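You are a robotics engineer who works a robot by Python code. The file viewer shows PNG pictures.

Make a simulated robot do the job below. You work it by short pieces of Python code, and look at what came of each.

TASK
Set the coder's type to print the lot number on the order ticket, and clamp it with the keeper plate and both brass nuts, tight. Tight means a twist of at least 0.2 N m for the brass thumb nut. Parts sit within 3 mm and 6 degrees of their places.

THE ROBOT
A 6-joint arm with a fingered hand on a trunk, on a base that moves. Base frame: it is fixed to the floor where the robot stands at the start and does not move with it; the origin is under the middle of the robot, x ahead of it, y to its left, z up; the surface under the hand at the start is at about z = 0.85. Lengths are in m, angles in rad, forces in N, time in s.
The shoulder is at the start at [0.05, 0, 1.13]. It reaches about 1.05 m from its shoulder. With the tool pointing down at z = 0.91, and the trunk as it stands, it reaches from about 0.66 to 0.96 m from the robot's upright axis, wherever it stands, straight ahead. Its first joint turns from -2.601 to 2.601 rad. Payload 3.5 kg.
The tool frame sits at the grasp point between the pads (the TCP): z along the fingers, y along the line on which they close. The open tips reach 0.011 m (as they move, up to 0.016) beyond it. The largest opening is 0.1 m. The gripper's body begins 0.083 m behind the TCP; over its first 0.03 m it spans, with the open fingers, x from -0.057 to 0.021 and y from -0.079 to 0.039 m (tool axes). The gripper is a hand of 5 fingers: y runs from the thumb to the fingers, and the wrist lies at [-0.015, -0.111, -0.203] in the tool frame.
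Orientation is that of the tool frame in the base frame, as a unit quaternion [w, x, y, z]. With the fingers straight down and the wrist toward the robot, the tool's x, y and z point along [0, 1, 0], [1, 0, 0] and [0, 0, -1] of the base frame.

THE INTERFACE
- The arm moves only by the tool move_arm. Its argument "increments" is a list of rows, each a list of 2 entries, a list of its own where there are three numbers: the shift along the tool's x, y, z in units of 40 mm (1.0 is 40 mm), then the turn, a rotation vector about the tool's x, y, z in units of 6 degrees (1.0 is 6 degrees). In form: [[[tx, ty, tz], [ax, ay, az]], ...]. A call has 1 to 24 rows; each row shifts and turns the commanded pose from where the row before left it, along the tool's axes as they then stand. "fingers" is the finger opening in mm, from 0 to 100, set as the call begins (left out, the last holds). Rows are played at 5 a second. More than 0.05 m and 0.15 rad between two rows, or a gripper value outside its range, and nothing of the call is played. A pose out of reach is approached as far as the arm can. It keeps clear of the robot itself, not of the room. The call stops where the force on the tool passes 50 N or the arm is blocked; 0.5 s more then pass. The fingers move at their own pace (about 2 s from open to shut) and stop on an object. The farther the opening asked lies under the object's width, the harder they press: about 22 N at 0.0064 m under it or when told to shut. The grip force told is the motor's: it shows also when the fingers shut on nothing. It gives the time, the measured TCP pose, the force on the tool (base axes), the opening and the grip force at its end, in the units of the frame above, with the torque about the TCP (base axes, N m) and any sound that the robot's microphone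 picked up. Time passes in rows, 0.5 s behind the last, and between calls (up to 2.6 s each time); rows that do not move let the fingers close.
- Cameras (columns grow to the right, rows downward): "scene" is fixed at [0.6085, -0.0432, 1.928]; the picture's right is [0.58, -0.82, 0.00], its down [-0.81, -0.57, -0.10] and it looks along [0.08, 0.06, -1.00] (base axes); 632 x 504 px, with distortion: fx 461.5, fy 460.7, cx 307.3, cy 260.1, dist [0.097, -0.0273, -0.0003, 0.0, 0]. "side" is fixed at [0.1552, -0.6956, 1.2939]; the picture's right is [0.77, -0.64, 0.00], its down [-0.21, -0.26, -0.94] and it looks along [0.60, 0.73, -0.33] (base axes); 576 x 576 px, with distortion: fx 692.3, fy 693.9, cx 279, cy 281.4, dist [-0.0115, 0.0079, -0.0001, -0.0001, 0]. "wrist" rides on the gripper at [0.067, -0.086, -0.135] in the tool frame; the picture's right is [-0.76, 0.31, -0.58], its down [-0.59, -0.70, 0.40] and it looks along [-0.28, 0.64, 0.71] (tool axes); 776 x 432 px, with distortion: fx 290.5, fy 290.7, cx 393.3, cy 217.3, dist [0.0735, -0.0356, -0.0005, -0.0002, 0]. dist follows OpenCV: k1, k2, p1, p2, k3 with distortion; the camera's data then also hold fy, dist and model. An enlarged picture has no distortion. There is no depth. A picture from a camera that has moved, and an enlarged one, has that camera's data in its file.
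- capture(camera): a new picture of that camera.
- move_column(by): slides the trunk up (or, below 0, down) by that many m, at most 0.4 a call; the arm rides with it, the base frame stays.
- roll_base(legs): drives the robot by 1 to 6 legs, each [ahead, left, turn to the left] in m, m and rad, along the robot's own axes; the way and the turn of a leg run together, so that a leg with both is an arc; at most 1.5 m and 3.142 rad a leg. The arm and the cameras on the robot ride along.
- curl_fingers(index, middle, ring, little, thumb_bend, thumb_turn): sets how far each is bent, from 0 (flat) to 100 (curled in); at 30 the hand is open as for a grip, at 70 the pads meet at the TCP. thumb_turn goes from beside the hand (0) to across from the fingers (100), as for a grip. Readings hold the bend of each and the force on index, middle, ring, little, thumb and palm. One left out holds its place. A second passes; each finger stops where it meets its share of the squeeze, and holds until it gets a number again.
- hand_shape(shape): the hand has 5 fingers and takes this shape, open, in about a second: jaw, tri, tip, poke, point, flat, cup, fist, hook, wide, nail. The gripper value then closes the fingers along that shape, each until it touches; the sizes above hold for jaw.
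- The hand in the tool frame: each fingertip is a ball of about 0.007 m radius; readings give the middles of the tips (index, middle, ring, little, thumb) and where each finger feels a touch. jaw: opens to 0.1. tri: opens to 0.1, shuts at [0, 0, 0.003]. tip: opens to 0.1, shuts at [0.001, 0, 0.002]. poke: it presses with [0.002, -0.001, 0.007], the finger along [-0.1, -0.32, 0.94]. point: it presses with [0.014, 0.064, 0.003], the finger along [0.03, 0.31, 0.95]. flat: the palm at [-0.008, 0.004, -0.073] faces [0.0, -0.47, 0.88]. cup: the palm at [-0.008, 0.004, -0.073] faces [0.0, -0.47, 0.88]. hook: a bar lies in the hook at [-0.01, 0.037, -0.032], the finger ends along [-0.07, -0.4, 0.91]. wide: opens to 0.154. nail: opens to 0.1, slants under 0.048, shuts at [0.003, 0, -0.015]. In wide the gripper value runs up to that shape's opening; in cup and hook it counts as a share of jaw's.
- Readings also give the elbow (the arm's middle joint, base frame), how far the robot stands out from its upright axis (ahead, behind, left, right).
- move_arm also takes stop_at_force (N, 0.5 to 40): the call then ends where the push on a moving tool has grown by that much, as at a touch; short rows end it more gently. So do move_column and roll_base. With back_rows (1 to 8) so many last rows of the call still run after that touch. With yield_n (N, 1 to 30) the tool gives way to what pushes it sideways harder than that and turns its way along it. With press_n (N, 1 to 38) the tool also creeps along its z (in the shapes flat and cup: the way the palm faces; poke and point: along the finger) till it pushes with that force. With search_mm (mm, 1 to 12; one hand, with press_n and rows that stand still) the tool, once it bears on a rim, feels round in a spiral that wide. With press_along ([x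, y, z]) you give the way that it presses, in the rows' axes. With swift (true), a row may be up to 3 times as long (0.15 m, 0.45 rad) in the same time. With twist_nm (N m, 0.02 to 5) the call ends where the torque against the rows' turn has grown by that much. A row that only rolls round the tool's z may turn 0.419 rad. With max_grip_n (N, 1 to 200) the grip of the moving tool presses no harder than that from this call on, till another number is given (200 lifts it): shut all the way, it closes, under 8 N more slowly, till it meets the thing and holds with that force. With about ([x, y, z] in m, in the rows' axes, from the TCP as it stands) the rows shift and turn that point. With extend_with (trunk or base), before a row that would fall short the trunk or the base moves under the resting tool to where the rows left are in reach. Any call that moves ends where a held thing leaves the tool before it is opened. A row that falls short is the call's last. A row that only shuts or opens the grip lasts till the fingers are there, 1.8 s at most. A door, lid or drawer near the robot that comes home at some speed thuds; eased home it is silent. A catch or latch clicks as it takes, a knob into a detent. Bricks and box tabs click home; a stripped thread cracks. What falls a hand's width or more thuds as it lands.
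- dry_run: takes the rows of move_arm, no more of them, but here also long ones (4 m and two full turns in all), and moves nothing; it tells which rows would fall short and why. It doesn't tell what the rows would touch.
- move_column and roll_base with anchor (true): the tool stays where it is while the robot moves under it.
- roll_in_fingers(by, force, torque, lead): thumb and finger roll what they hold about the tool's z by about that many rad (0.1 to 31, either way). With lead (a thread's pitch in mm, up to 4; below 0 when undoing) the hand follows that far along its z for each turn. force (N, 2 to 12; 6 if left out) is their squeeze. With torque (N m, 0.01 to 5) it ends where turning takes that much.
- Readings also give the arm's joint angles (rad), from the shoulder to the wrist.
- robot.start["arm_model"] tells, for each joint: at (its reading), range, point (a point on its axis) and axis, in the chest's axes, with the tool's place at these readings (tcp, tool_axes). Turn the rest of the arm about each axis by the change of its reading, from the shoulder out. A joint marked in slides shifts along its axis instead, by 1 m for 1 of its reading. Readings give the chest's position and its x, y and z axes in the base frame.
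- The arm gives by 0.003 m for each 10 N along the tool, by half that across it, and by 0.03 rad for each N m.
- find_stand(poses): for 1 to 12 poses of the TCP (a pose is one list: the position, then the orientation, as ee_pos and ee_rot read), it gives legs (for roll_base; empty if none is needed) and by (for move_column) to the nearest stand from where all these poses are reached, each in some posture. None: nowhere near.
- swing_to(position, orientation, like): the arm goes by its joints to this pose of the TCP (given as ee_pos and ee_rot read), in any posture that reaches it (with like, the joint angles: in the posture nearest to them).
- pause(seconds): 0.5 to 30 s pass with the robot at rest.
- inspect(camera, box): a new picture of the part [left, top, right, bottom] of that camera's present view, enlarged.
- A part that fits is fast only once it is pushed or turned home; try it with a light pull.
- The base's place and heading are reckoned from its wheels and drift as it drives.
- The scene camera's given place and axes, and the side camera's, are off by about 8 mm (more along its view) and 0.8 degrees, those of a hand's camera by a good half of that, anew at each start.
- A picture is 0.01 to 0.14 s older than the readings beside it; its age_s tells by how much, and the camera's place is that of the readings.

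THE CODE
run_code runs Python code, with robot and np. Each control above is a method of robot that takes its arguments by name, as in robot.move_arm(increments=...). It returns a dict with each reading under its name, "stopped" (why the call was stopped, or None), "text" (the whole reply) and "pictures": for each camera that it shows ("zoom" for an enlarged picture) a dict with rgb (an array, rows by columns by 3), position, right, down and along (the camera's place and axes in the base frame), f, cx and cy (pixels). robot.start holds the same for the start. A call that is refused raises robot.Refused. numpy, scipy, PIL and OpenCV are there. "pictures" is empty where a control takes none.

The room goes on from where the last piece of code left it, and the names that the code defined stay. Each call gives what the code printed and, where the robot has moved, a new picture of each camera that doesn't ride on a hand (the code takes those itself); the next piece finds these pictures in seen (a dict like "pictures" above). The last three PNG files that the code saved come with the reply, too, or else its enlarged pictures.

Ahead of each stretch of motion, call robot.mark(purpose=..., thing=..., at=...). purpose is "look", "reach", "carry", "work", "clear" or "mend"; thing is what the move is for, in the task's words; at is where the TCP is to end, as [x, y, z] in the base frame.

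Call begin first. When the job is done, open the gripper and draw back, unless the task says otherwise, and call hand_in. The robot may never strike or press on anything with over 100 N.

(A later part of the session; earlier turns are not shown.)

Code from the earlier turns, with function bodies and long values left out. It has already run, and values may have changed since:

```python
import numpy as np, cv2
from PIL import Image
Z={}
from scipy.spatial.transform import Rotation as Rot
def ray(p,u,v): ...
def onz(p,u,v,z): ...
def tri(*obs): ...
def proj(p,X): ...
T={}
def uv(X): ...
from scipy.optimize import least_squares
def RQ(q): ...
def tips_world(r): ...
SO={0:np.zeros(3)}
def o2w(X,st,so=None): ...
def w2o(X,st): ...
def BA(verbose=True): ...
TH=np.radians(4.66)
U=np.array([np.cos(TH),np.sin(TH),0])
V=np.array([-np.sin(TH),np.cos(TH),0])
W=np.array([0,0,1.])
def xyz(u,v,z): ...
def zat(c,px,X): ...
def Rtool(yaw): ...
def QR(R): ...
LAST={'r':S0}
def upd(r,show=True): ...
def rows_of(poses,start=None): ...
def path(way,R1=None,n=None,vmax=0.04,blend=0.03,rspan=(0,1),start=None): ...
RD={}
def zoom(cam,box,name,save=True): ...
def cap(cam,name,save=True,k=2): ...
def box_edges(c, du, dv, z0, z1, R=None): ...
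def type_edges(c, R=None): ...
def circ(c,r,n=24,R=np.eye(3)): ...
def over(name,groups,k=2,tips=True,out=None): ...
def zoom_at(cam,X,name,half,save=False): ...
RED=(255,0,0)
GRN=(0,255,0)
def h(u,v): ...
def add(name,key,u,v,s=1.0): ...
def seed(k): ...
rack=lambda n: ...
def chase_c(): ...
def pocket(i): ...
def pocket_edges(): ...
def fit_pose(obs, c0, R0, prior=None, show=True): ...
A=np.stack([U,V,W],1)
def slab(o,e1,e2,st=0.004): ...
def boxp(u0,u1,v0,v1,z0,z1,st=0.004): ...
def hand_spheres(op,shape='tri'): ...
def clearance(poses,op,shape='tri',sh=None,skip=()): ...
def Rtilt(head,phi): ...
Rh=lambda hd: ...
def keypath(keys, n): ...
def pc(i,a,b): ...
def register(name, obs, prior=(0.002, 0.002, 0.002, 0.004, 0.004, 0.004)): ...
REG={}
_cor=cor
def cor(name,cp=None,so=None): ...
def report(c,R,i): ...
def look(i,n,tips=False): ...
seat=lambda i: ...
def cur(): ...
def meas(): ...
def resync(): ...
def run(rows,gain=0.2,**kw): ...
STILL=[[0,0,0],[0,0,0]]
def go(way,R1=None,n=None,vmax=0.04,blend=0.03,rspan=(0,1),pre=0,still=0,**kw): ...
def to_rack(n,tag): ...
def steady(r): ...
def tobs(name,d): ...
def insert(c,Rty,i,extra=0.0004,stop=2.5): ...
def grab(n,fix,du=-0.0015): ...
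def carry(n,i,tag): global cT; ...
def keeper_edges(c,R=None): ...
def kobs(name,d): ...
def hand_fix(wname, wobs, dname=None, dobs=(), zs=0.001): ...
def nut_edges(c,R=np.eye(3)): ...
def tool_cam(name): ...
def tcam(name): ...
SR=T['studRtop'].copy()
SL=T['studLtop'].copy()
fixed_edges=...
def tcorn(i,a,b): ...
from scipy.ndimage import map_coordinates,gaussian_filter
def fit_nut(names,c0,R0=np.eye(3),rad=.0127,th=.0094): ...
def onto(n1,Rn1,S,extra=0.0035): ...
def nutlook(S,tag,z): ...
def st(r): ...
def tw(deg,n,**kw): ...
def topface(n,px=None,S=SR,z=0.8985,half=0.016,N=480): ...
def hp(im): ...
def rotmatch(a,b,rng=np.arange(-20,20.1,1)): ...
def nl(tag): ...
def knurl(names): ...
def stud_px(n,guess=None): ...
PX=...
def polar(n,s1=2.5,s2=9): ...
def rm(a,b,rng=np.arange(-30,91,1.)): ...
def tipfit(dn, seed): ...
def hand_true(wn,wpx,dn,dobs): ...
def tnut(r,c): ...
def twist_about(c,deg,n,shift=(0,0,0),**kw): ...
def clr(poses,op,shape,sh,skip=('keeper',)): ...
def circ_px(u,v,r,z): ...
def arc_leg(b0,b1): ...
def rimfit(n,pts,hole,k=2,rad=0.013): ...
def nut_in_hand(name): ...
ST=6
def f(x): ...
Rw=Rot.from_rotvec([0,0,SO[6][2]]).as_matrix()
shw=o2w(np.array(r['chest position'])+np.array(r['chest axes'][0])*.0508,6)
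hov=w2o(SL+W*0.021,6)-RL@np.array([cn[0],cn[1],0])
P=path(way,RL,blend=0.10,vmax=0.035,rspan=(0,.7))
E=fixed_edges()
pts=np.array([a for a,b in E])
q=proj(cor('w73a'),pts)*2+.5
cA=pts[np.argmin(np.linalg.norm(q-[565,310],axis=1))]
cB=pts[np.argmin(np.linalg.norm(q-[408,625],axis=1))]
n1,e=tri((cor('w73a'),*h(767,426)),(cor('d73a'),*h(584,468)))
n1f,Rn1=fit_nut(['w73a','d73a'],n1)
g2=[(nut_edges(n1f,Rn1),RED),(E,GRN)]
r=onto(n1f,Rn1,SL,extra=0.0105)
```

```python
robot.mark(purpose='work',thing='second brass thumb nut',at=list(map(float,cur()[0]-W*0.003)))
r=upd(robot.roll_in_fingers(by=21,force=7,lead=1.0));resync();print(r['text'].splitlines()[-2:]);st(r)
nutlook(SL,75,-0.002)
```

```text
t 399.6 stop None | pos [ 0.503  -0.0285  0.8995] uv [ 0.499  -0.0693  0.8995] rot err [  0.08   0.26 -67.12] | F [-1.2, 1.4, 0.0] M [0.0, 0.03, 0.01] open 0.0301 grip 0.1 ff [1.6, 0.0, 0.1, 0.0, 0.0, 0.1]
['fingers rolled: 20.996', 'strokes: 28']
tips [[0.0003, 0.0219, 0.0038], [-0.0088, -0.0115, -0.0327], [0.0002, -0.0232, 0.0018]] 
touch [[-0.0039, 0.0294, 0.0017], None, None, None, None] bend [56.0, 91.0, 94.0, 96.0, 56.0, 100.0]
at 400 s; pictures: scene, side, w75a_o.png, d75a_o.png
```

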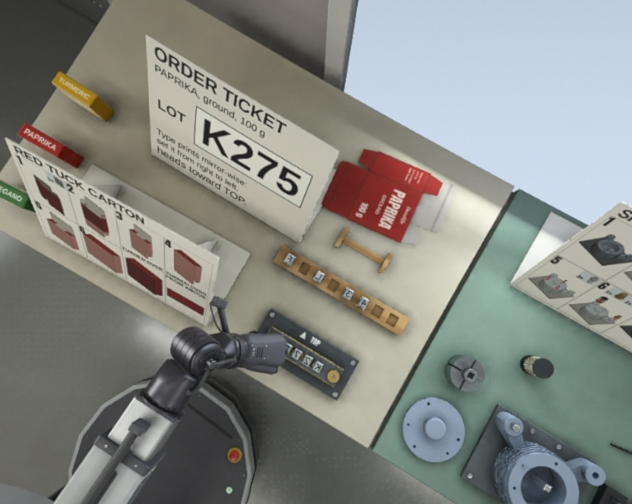

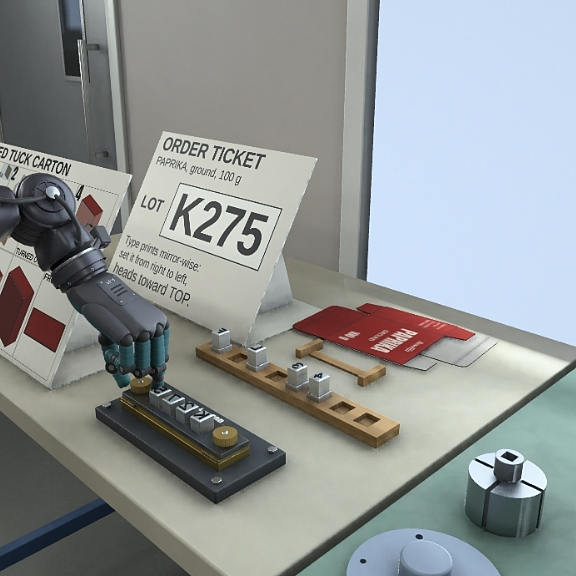

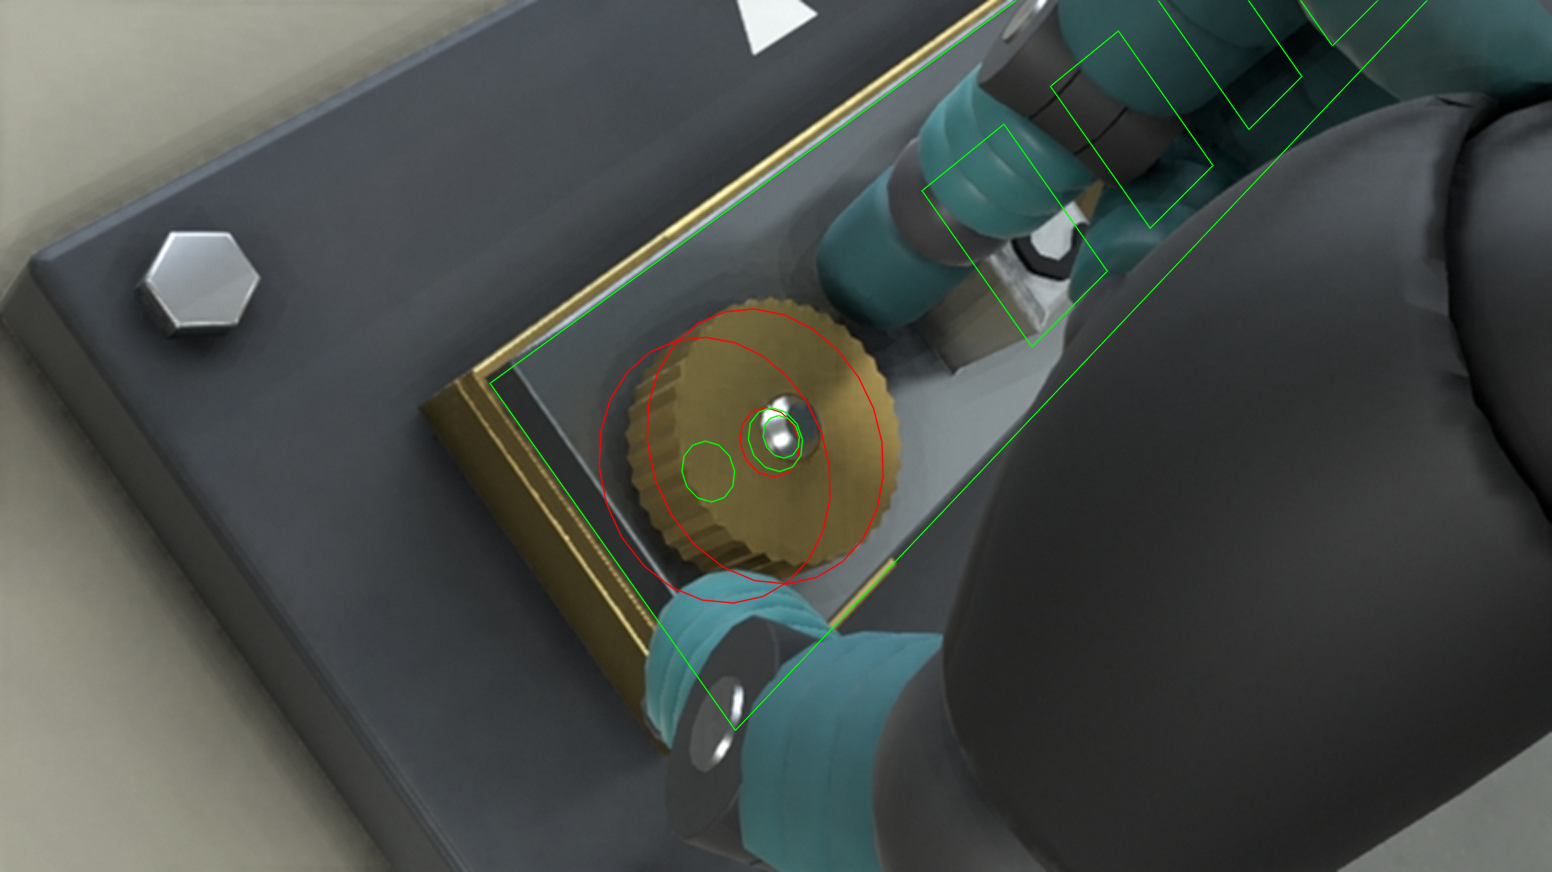

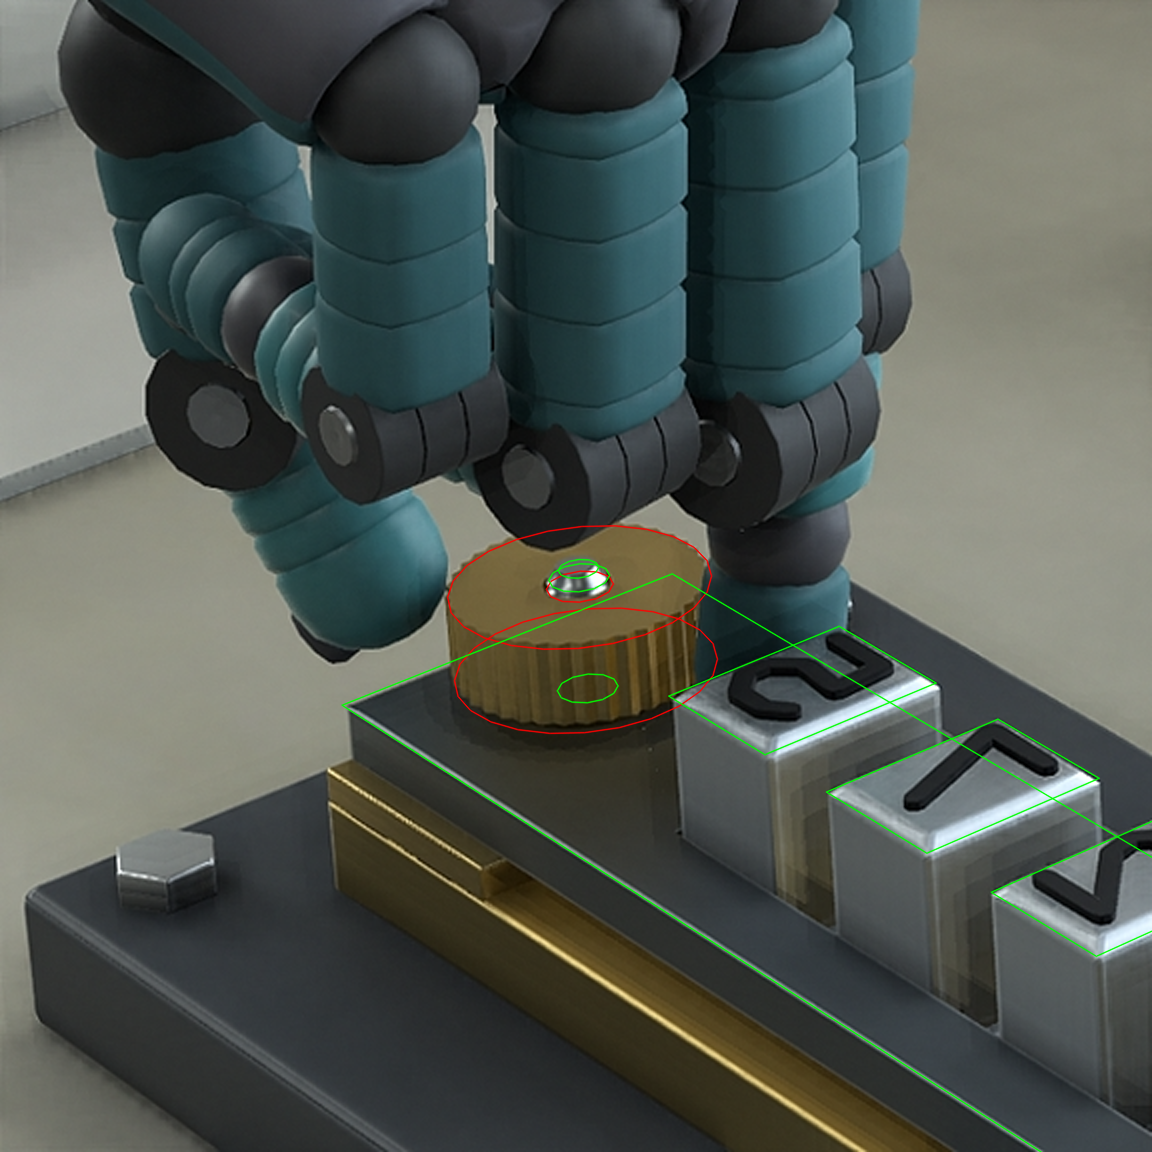

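```python
print(LAST['r']['text'])
cap('scene','s75',save=False);cap('side','d75',save=False)
a=Z['scur']['rgb'].astype(float);b=Z['s75']['rgb'].astype(float)
im=np.stack([a.mean(2),b.mean(2),b.mean(2)],2).astype(np.uint8)
Image.fromarray(im).resize((1264,1008),Image.LANCZOS).save('diff.png')
r=LAST['r'];p,R=meas()
print(clr([(o2w(p,6),Rw@R)],0.03,'tip',shw))
zoom_at('side',SL-W*0.005,'d75b',48,save=False);zoom_at('side',SR-W*0.005,'d75c',48,save=False)
def crop(n,S,k=5):
    c=cor(n);u,v=proj(c,S-W*0.004)[0];s=(S-c['position'])@c['along']/0.7*k*.8
    return cv2.warpAffine(Z[n]['rgb'],np.array([[s,0,380-s*u],[0,s,300-s*v]]),(760,700),flags=cv2.INTER_CUBIC)
Image.fromarray(np.clip(np.hstack([crop('d75b',SL),crop('d75c',SR)])*1.4,0,255).astype(np.uint8)).save('nuts.png')
```

```text
time_s: 399.6
ee_pos: [0.503, -0.0285, 0.8995]
ee_rot: [-0.002, 0.971, 0.238, -0.001]
ft_force: [-1.2, 1.4, 0.0]
mean force: [-1.34, 0.49, -0.24]
wrist_torque: [0.0, 0.03, 0.01]
opening: 0.0301
gripper_force: 0.1
shape: tip
bend: [56.0, 91.0, 94.0, 96.0, 56.0, 100.0]
finger forces: [1.6, 0.0, 0.1, 0.0, 0.0, 0.1]
fingertips: [[0.0003, 0.0219, 0.0038], [-0.0088, -0.0115, -0.0327], [-0.0226, -0.0169, -0.0414], [-0.0327, -0.016, -0.0486], [0.0002, -0.0232, 0.0018]]
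touch: [[-0.0039, 0.0294, 0.0017], -, -, -, -]
joint angles: [-0.059, 1.518, 0.0, 0.054, -0.604, -1.272, 1.241]
elbow: [0.3412, 0.0574, 1.1081]
trunk travel left (down, up): [-0.625, 0.085]
robot x, y, heading: [-0.1428, 0.0369, -0.021]
stands out: [0.685, 0.352, 0.31, 0.311]
chest position: [-0.1436, 0.0417, 1.1292]
chest axes: [[0.9999, -0.0168, 0.0007], [0.0168, 0.9999, -0.0008], [-0.0007, 0.0008, 1.0]]
fingers rolled: 20.996
strokes: 28
({'chase': (0.006, 0, [0.0, -0.023, 0.004]), 'studs': (0.007, 0, [0.0, -0.023, 0.004]), 'card': (0.016, 0, [0.072, -0.096, -0.146])}, 0.533)
at 400 s; pictures: diff.png, nuts.png
```

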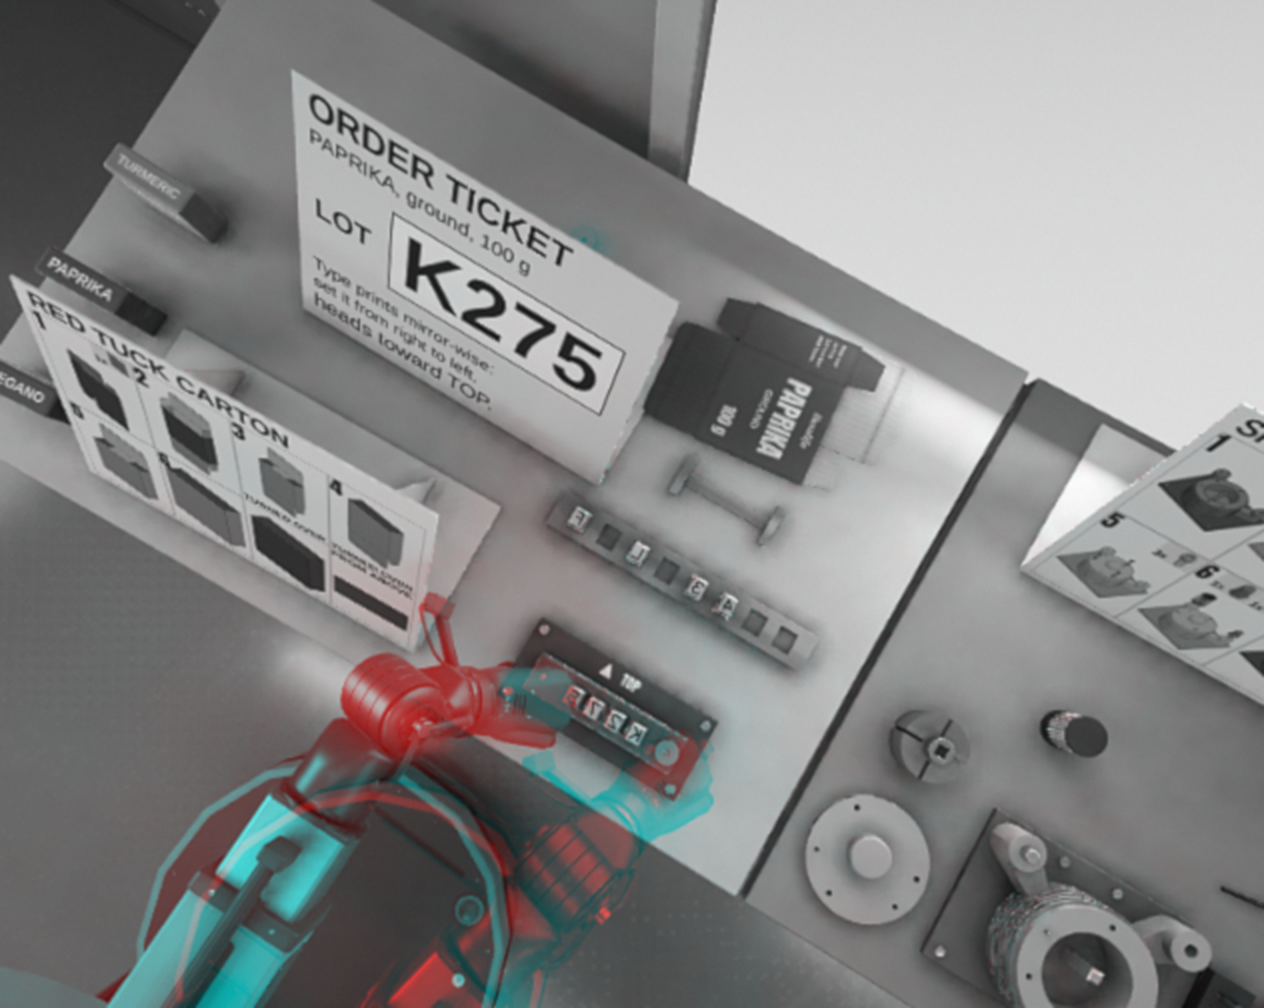

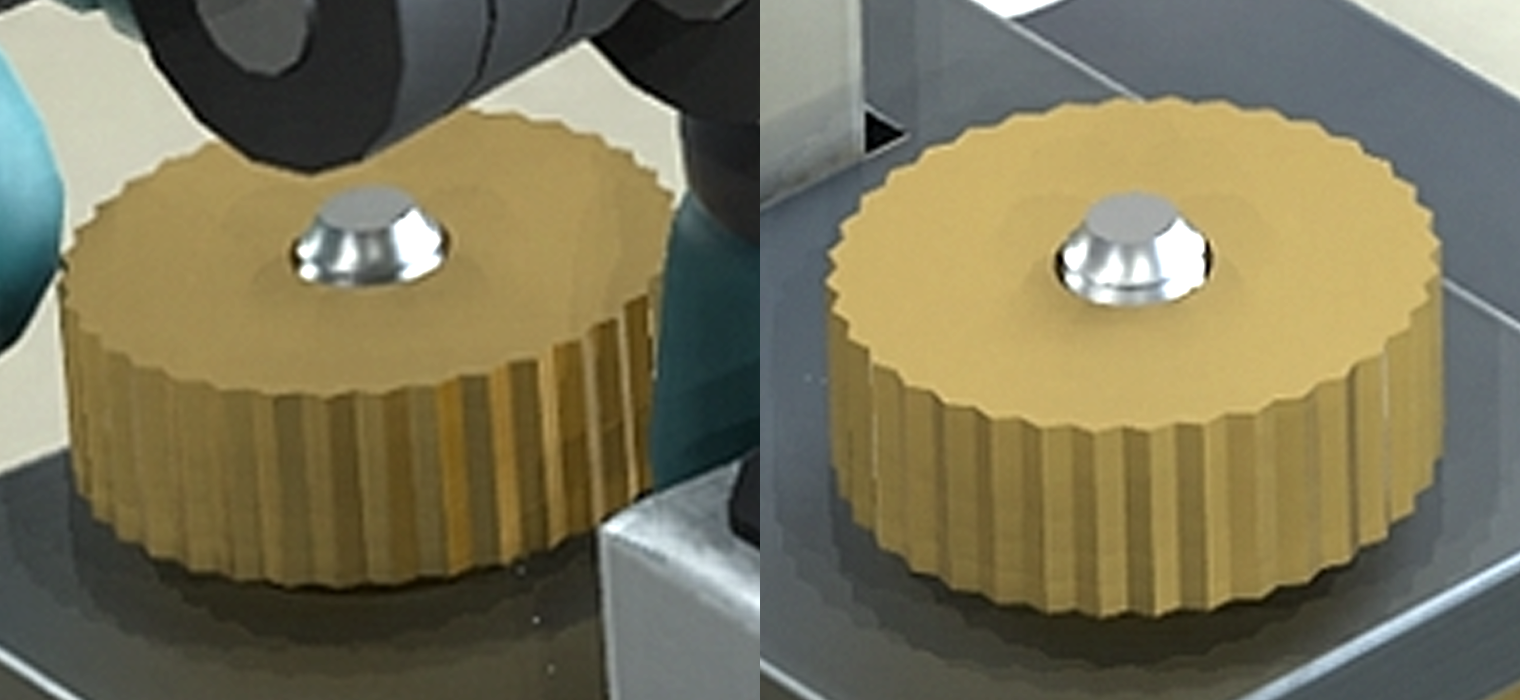

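```python
SO[6]=SO[6]+np.r_[(REG['w73a']['position']-_cor('w73a')['position'])[:2],0]
gL=w2o(SL,6);gL[2]=0.8987;H0=24
robot.mark(purpose='reach',thing='second brass thumb nut',at=list(map(float,gL)))
p,R=cur();top=gL.copy();top[2]=0.935
P=keypath([(p,-67,0),(p-R[:,1]*0.001+W*0.016,-63,0),(top-W*0.004,-35,0),(top,-5,0)],12)
r=run(rows_of(P))
upd(robot.hand_shape(shape='tri'))
q=gL+W*0.004
P=keypath([(cur()[0],-5,0),(top-W*0.004,10,0),(gL+W*0.016,H0-2,0),(q,H0,0)],9)
r=run(rows_of(P),fingers=39,max_grip_n=200,stop_at_force=6)
NL=SL.copy();NL[2]=0.8986
def nl2(tag,save=True):
    cap('wrist','wcur',save=False)
    zoom_at('wrist',NL,f'w{tag}a',65,save=save);zoom_at('side',NL,f'd{tag}a',48,save=save)
nl2(76);print(r['fingertips'])
```

```text
t 402.5 stop None | pos [ 0.5062 -0.0234  0.934 ] uv [ 0.5026 -0.0644  0.934 ] rot err [-0.08  0.08 -4.66] | F [-0.9, -0.4, -0.6] M [0.01, 0.0, 0.02] open 0.03 grip 0.1 ff [0.1, 0.0, 0.0, 0.1, 0.0, 0.0]
  reading - estimate mm [ 1.6  0.6 -1. ]
t 403.4 stop None | pos [ 0.5065 -0.0238  0.9341] uv [ 0.5029 -0.0649  0.9341] rot err [-0.08  0.08 -4.82] | F [0.6, -0.2, 0.1] M [-0.04, 0.0, 0.0] open 0.0991 grip 0.1 ff [0.0, 0.0, 0.1, 0.0, 0.0, 0.0]
t 405.9 stop None | pos [ 0.5063 -0.0248  0.9023] uv [ 0.5026 -0.0659  0.9023] rot err [-0.32 -0.18 24.16] | F [-0.1, 0.0, -0.4] M [-0.01, -0.01, 0.0] open 0.0397 grip 0.1 ff [0.0, 0.0, 0.0, 0.0, 0.1, 0.0]
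  reading - estimate mm [ 1.6 -0.8 -0.4]
[[0.009, 0.0259, 0.0034], [-0.0082, 0.027, 0.0042], [-0.0226, -0.0169, -0.0414], [-0.034, -0.0164, -0.0491], [0.0, -0.0268, 0.0034]]
at 406 s; pictures: scene, side, w76a.png, d76a.png
```

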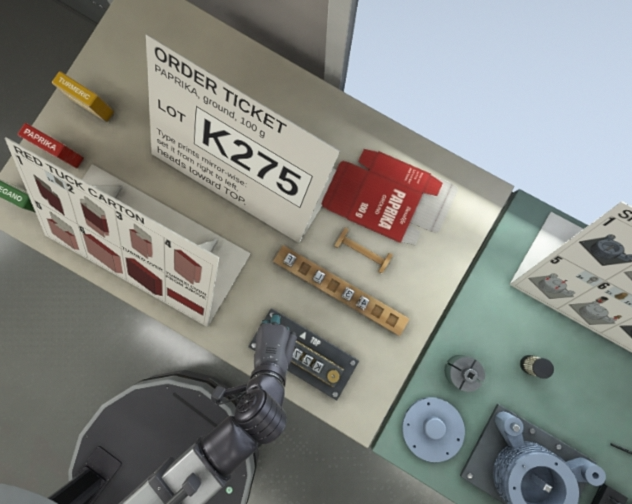

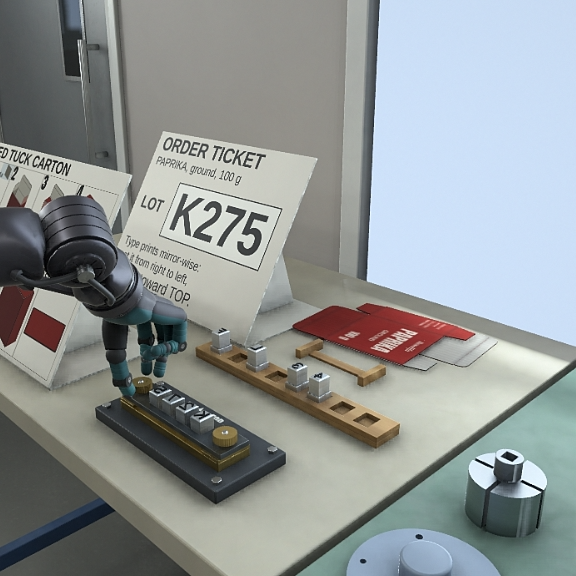

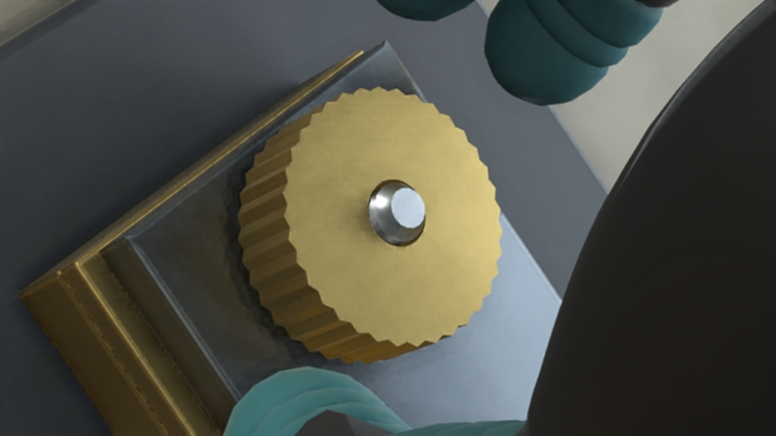

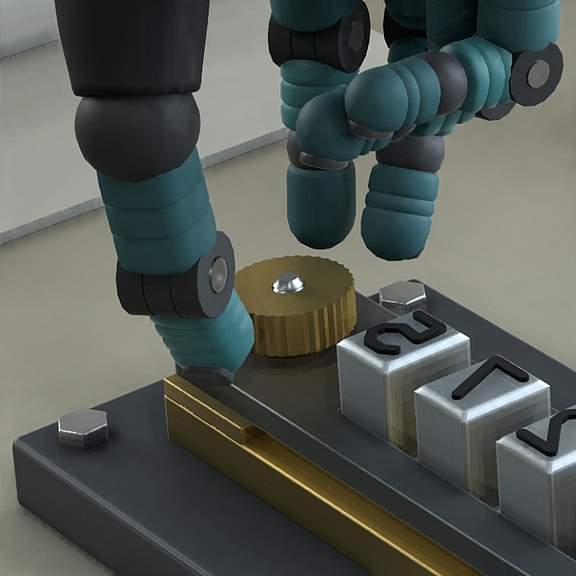

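```python
def hand_true(wn,wpx,dn,dobs,S):
    r=RD[wn];R=RQ(r['ee_rot']);Rw=Rot.from_rotvec([0,0,SO[ST][2]]).as_matrix()@R;ct=tcam(wn);cd=cor(dn)
    def f(p):
        e=[proj(ct,Rw.T@(S-p))[0]-wpx]
        e+=[(proj(cd,p+Rw@np.array(L))[0]-px)/1.5 for L,px in dobs]
        return np.concatenate(e)
    s=least_squares(f,o2w(r['ee_pos'],ST),x_scale=.001);c=Rw.T@(S-s.x);print(wn,'TCP uv',uv(s.x),'stud in tool',(1000*c).round(2),s.fun.round(1));return c
c=hand_true('w76a',(408,207),'d76a',[([-0.0085,0.0268,0.004],(394,229)),([0.009,0.0268,0.0036],(321,216))],SL)
```

```text
w76a TCP uv [ 0.4956 -0.0619  0.9034] stud in tool [-0.4  -0.54  2.89] [ 0.  -0.   0.4  0.8 -0.3 -0.8]
at 406 s; pictures: none, as the robot has not moved
```

```python
r=run([[[-0.00045/0.04,-0.0005/0.04,0.00225/0.04],[0,0,0]]]*2,stop_at_force=3)
r=run([STILL]*5,fingers=0);st(r)
nl2(77)
def knurl2(names):
    ims=[]
    for n in names:
        c=cor(n);u,v=proj(c,NL-W*0.005)[0];im=Z[n]['rgb']
        M=np.array([[4.5,0,330-4.5*u],[0,4.5,20-4.5*v]])
        ims.append(cv2.warpAffine(im,M,(700,260),flags=cv2.INTER_CUBIC))
    Image.fromarray(np.clip(np.vstack(ims).astype(float)*1.9,0,255).astype(np.uint8)).save('knurl.png')
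knurl2(['d75b','d76a','d77a'])
```

```text
t 406.7 stop None | pos [ 0.5056 -0.025   0.8986] uv [ 0.5019 -0.066   0.8986] rot err [-0.4  -0.26 24.  ] | F [0.8, 0.0, 0.0] M [0.01, 0.03, -0.04] open 0.0397 grip 0.3 ff [0.1, 0.0, 0.1, 0.0, 0.0, 0.0]
  reading - estimate mm [1.1 0.4 0.5]
t 409.0 stop None | pos [ 0.5053 -0.0253  0.898 ] uv [ 0.5016 -0.0663  0.898 ] rot err [-0.32 -0.18 24.26] | F [2.3, 2.8, 0.0] M [0.03, -0.03, 0.08] open 0.0148 grip 22.3 ff [13.8, 10.4, 0.1, 0.0, 19.9, 0.0]
  reading - estimate mm [ 0.5  0.1 -0.2]
tips [[0.009, 0.0144, 0.0039], [-0.009, 0.0143, 0.0038], [0.0, -0.0162, 0.0025]] 
touch [[0.0062, 0.012, 0.0027], [-0.0068, 0.0107, 0.0045], None, None, [0.0001, -0.0117, 0.0022]] bend [63.0, 63.0, 100.0, 100.0, 62.0, 100.0]
at 409 s; pictures: scene, side, w77a.png, d77a.png, knurl.png
```

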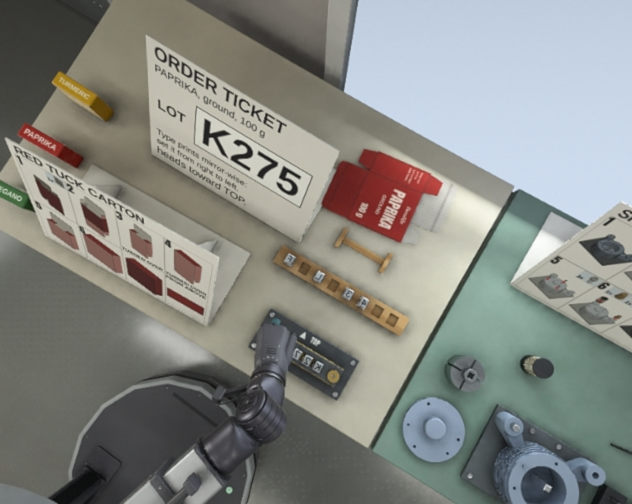

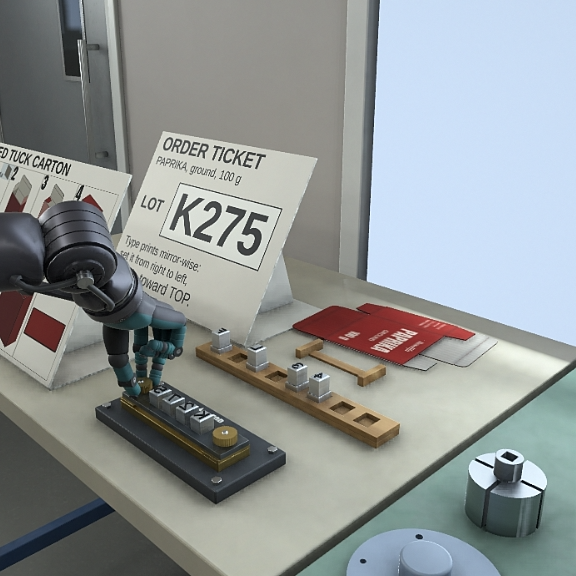

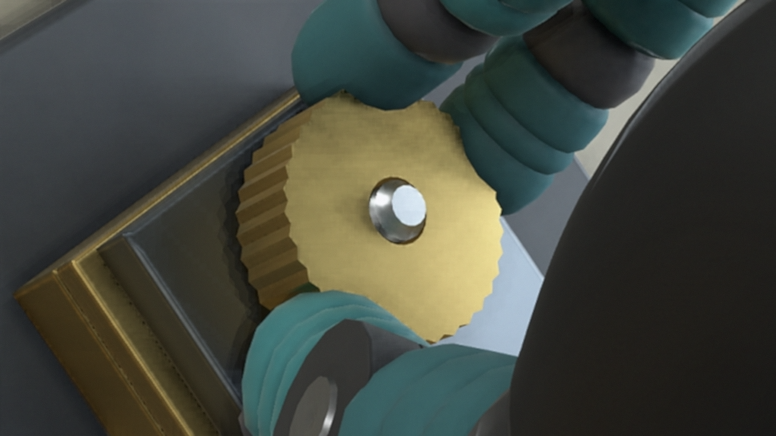

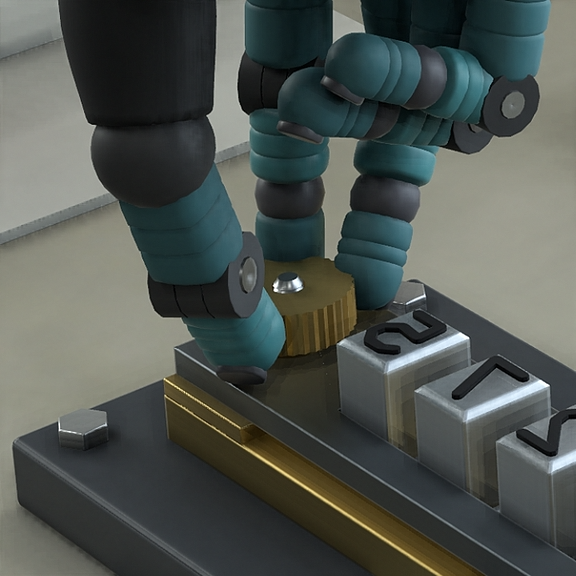

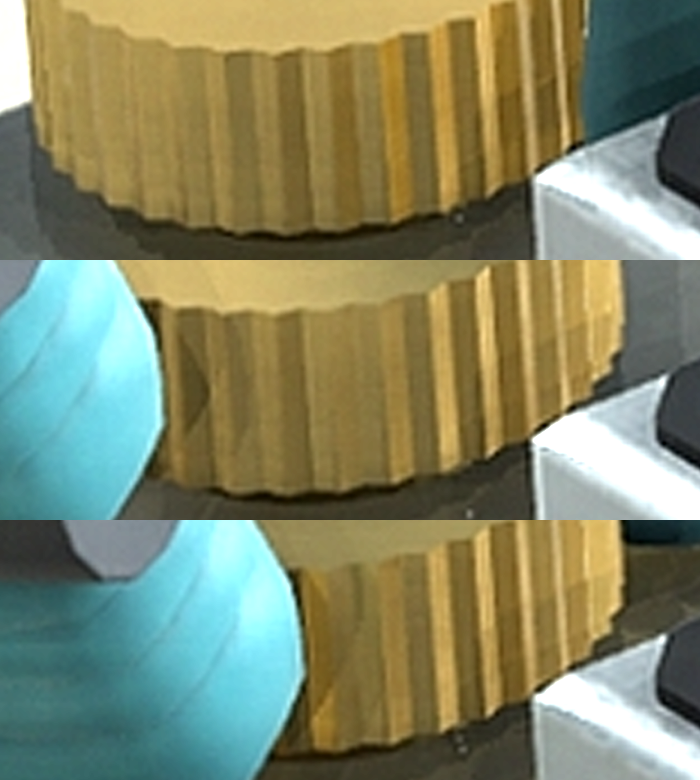

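```python
def stud_px(n,S):
    # centre of the stud's flat top: the bright or grey disc in the nut's middle
    c=cor(n);im=Z[n]['rgb'].astype(float);u,v=proj(c,S)[0]
    m=((im[...,2]>im[...,0]-8)&(im[...,1]-im[...,0]<22)).astype(np.uint8)
    yy,xx=np.mgrid[:im.shape[0],:im.shape[1]];m[(xx-u)**2+(yy-v)**2>62**2]=0
    m=cv2.morphologyEx(m,cv2.MORPH_CLOSE,np.ones((7,7)));k,lab,stt,cen=cv2.connectedComponentsWithStats(m)
    j=1+np.argmax(stt[1:,4]);x,y,w_,h_=stt[j,:4];return (x+w_-17.5,y+h_*.44)
def phase(n,S):
    px=stud_px(n,S);c=cor(n);C=onz(c,*px,S[2]);C[2]=0.8985
    hd=np.degrees(Rot.from_matrix(RQ(RD[n]['ee_rot'])@Rtool(TH).T).as_rotvec()[2])
    an=np.radians(np.arange(hd-135,hd-62,.25));rr_=np.arange(.0105,.0150,.00002)
    P=C+rr_[None,:,None]*(np.cos(an)[:,None,None]*U+np.sin(an)[:,None,None]*V)
    q=proj(c,P.reshape(-1,3)).reshape(len(an),len(rr_),2).astype(np.float32)
    s=cv2.remap(Z[n]['rgb'].astype(np.float32),q[...,0],q[...,1],cv2.INTER_LINEAR)
    y=np.clip(((s[...,0]-s[...,2])/(s.sum(2)+20)-.03)/.10,0,1).sum(1)*.02
    ok=y<4.2;y=y-gaussian_filter(y,20,mode='nearest');w=np.hanning(len(y))*ok
    zc=(y*w*np.exp(-36j*an)).sum()/w.sum()
    return round(float(np.degrees(np.angle(zc))/36%10),2),round(float(abs(zc)*2),2),px
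for n in('w48a','w49a','w50a','w52a','w53a','w55a','w59a','w60a','w61a','w62a','w63a'):
    try: print(n,phase(n,SR),PX.get(n))
    except Exception as e: print(n,e)
print(phase('w76a',SL),phase('w77a',SL))
LOG=[]
def step(tag,deg,shift=(0,0,0),n=3,S=SL,**kw):
    last=LOG[-1]['c'] if LOG else np.zeros(3)
    r=twist_about(last,deg,n,shift,**kw);st(r);nl2(tag)
    ph,amp,px=phase(f'w{tag}a',S);c=onz(tcam(f'w{tag}a'),*px,-0.002)
    LOG.append(dict(tag=tag,c=c,t=tnut(r,c),ph=ph));print('stud in tool',(1000*c).round(1),'torque on nut',LOG[-1]['t'],'phase',ph,amp);return r
r=step(78,7.5,(0.0003,-0.0015,0),twist_nm=0.25)
knurl2(['d76a','d77a','d78a'])
```

```text
w48a (2.58, 0.17, (np.float64(392.5), np.float64(225.96))) (393, 220)
w49a (3.75, 0.18, (np.float64(408.5), np.float64(215.84))) (409, 212)
w50a (3.03, 0.18, (np.float64(415.5), np.float64(226.08))) (415, 219)
w52a (6.47, 0.18, (np.float64(401.5), np.float64(212.84))) (403, 210)
w53a (9.68, 0.17, (np.float64(404.5), np.float64(220.08))) (406, 216)
w55a (9.83, 0.17, (np.float64(405.5), np.float64(221.64))) (406, 217)
w59a (8.81, 0.18, (np.float64(409.5), np.float64(225.64))) None
w60a (9.39, 0.17, (np.float64(404.5), np.float64(217.4))) None
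w61a (9.64, 0.17, (np.float64(410.5), np.float64(222.96))) None
w62a (2.23, 0.17, (np.float64(402.5), np.float64(222.84))) None
w63a (6.78, 0.17, (np.float64(407.5), np.float64(216.52))) None
(0.36, 0.17, (np.float64(407.5), np.float64(211.64))) (0.55, 0.17, (np.float64(408.5), np.float64(209.64)))
t 410.1 stop None | pos [ 0.5046 -0.0245  0.8974] uv [ 0.5009 -0.0654  0.8974] rot err [ 0.01 -0.32 16.53] | F [3.5, 3.7, 2.1] M [0.04, -0.09, 0.1] open 0.0143 grip 22.6 ff [16.3, 12.2, 0.1, 0.0, 20.4, 0.0]
  reading - estimate mm [ 1.3  1.2 -0.8]
tips [[0.009, 0.0144, 0.0039], [-0.0091, 0.0156, 0.0035], [-0.0016, -0.0159, 0.002]] 
touch [[0.0068, 0.0119, 0.0031], [-0.007, 0.0127, 0.0032], None, None, [-0.0015, -0.012, 0.0024]] bend [63.0, 63.0, 100.0, 100.0, 65.0, 100.0]
stud in tool [-0.9  0.7 -2. ] torque on nut 0.094 phase 1.3 0.17
at 410 s; pictures: scene, side, w78a.png, d78a.png, knurl.png
```

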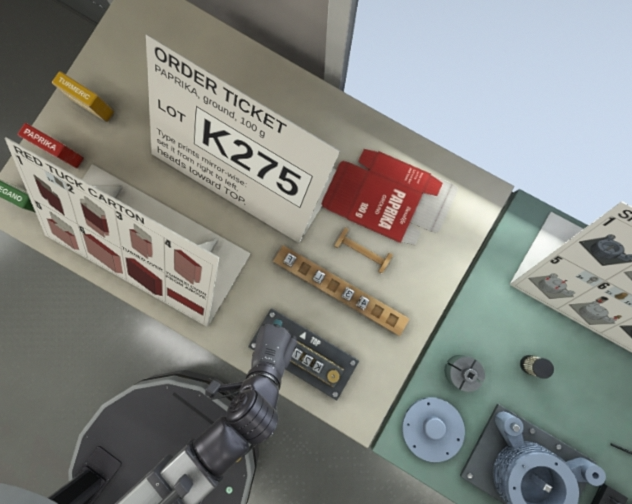

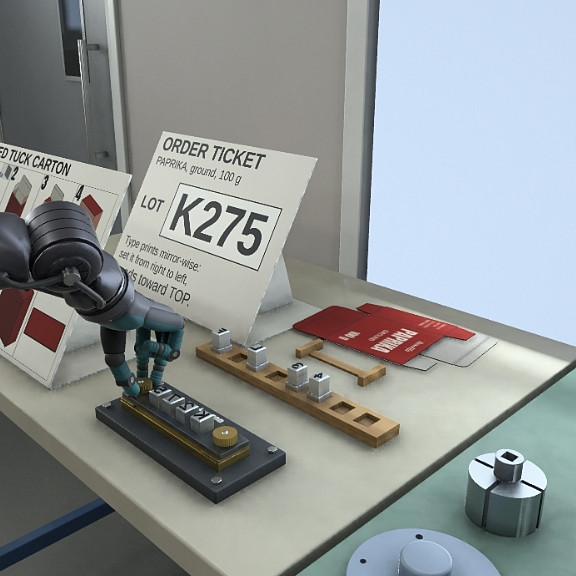

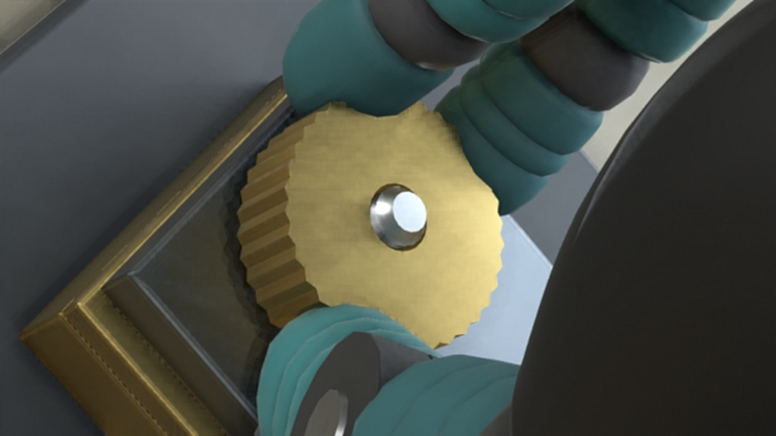

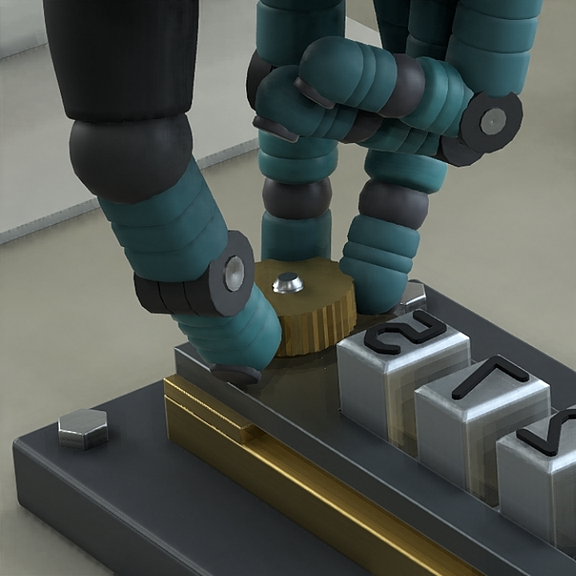

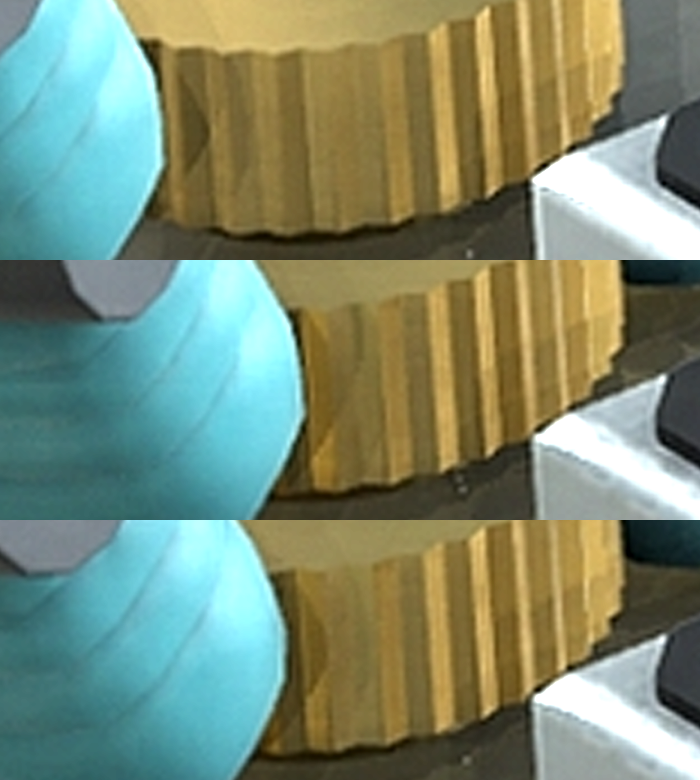

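```python
r=step(79,8,(0.0004,-0.001,0),twist_nm=0.25)
knurl2(['d77a','d78a','d79a'])
```

```text
t 411.1 stop None | pos [ 0.5041 -0.0246  0.8973] uv [ 0.5004 -0.0655  0.8973] rot err [ 0.02 -0.49  8.74] | F [7.1, 3.8, 1.8] M [0.0, -0.12, 0.17] open 0.0142 grip 21.9 ff [19.7, 13.2, 0.0, 0.1, 19.6, 0.1]
  reading - estimate mm [ 1.5  0.6 -0.7]
tips [[0.0093, 0.0144, 0.0045], [-0.0091, 0.0156, 0.0035], [-0.0016, -0.0159, 0.002]] 
touch [[0.0075, 0.0131, 0.0036], [-0.0075, 0.0135, 0.0041], None, None, [-0.0009, -0.011, 0.0021]] bend [63.0, 63.0, 100.0, 100.0, 65.0, 100.0]
stud in tool [-0.7  1.5 -2. ] torque on nut 0.162 phase 7.56 0.17
at 411 s; pictures: scene, side, w79a.png, d79a.png, knurl.png
```

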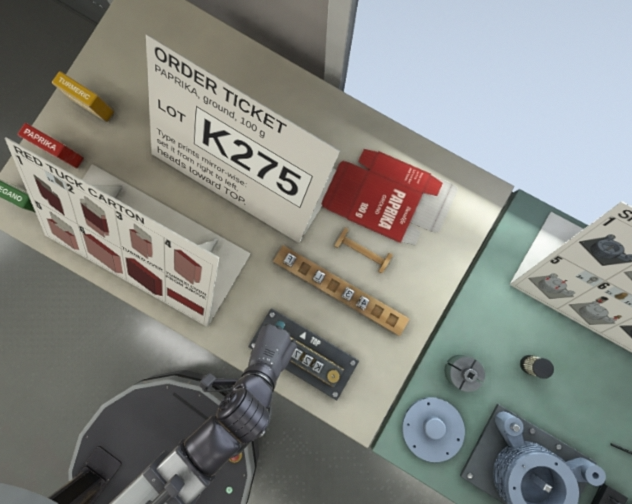

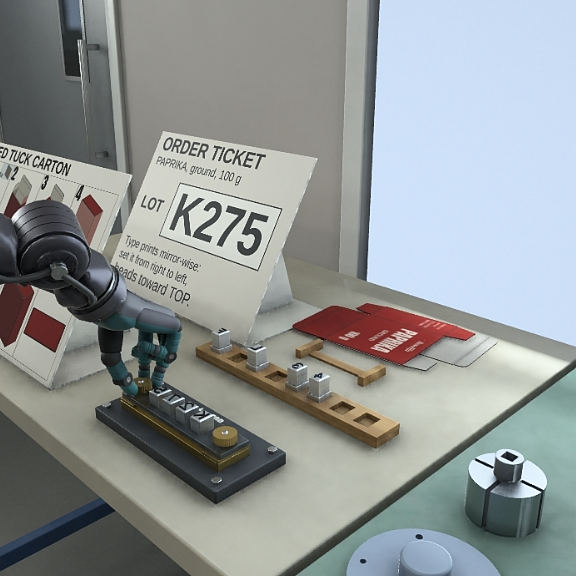

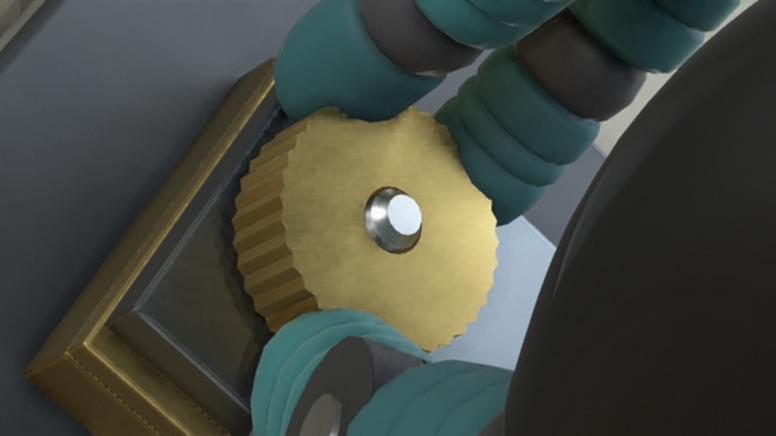

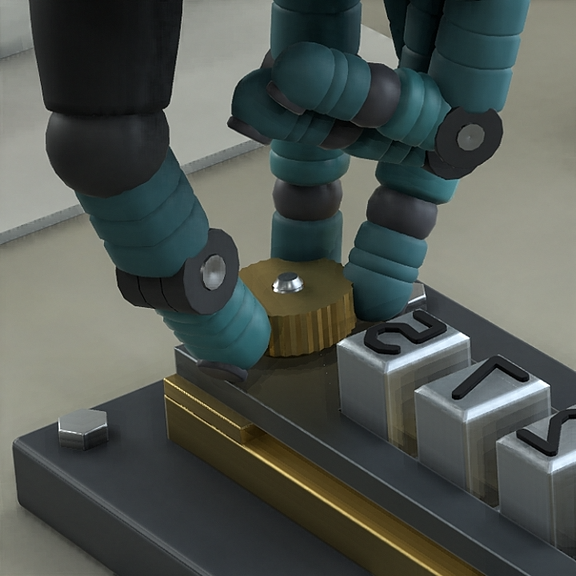

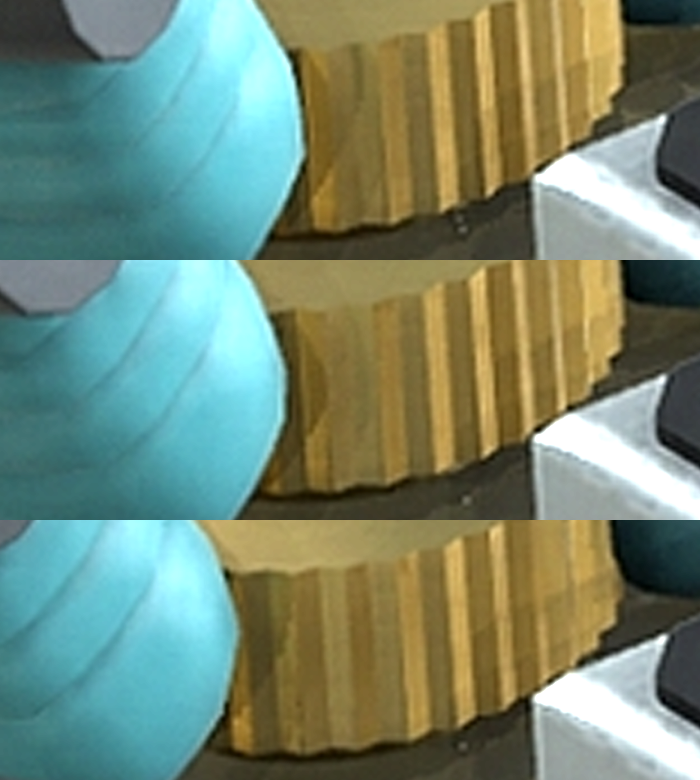

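```python
r=step(80,8,(0,0,0),twist_nm=0.25)
if r['fingertips'][4][0]<0.002: r=step(81,8,(0,0,0),twist_nm=0.25)
knurl2(['d79a','d80a','d81a'])
```

```text
t 412.1 stop None | pos [ 0.503  -0.0239  0.8981] uv [ 0.4994 -0.0647  0.8981] rot err [ 0.01 -0.32  0.77] | F [3.9, 4.3, -0.5] M [0.0, -0.07, 0.11] open 0.0154 grip 21.8 ff [12.6, 9.9, 0.0, 0.0, 16.4, 0.0]
  reading - estimate mm [0.1 1.1 0.2]
tips [[0.0095, 0.0164, 0.0035], [-0.0108, 0.016, 0.0038], [0.0035, -0.0154, 0.002]] 
touch [[0.0076, 0.0123, 0.0038], [-0.0081, 0.0122, 0.0046], None, None, [0.0019, -0.0099, 0.0028]] bend [62.0, 63.0, 100.0, 100.0, 63.0, 100.0]
stud in tool [-0.8  2.1 -2. ] torque on nut 0.098 phase 8.78 0.17
Traceback (most recent call last):
  File "code131", line 3, in <module>
    knurl2(['d79a','d80a','d81a'])
    ~~~~~~^^^^^^^^^^^^^^^^^^^^^^^^
  File "code128", line 7, in knurl2
    c=cor(n);u,v=proj(c,NL-W*0.005)[0];im=Z[n]['rgb']
  File "code33", line 13, in cor
    def cor(name,cp=None,so=None): return REG[name] if (name in REG and cp is None) else _cor(name,cp,so)
                                                                                         ~~~~^^^^^^^^^^^^
  File "code11", line 27, in cor
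    p=Z[name];c=CAM[name[0]];x=(CP if cp is None else cp)[c]
      ~^^^^^^
KeyError: 'd81a'
at 412 s; pictures: scene, side, w80a.png, d80a.png
```

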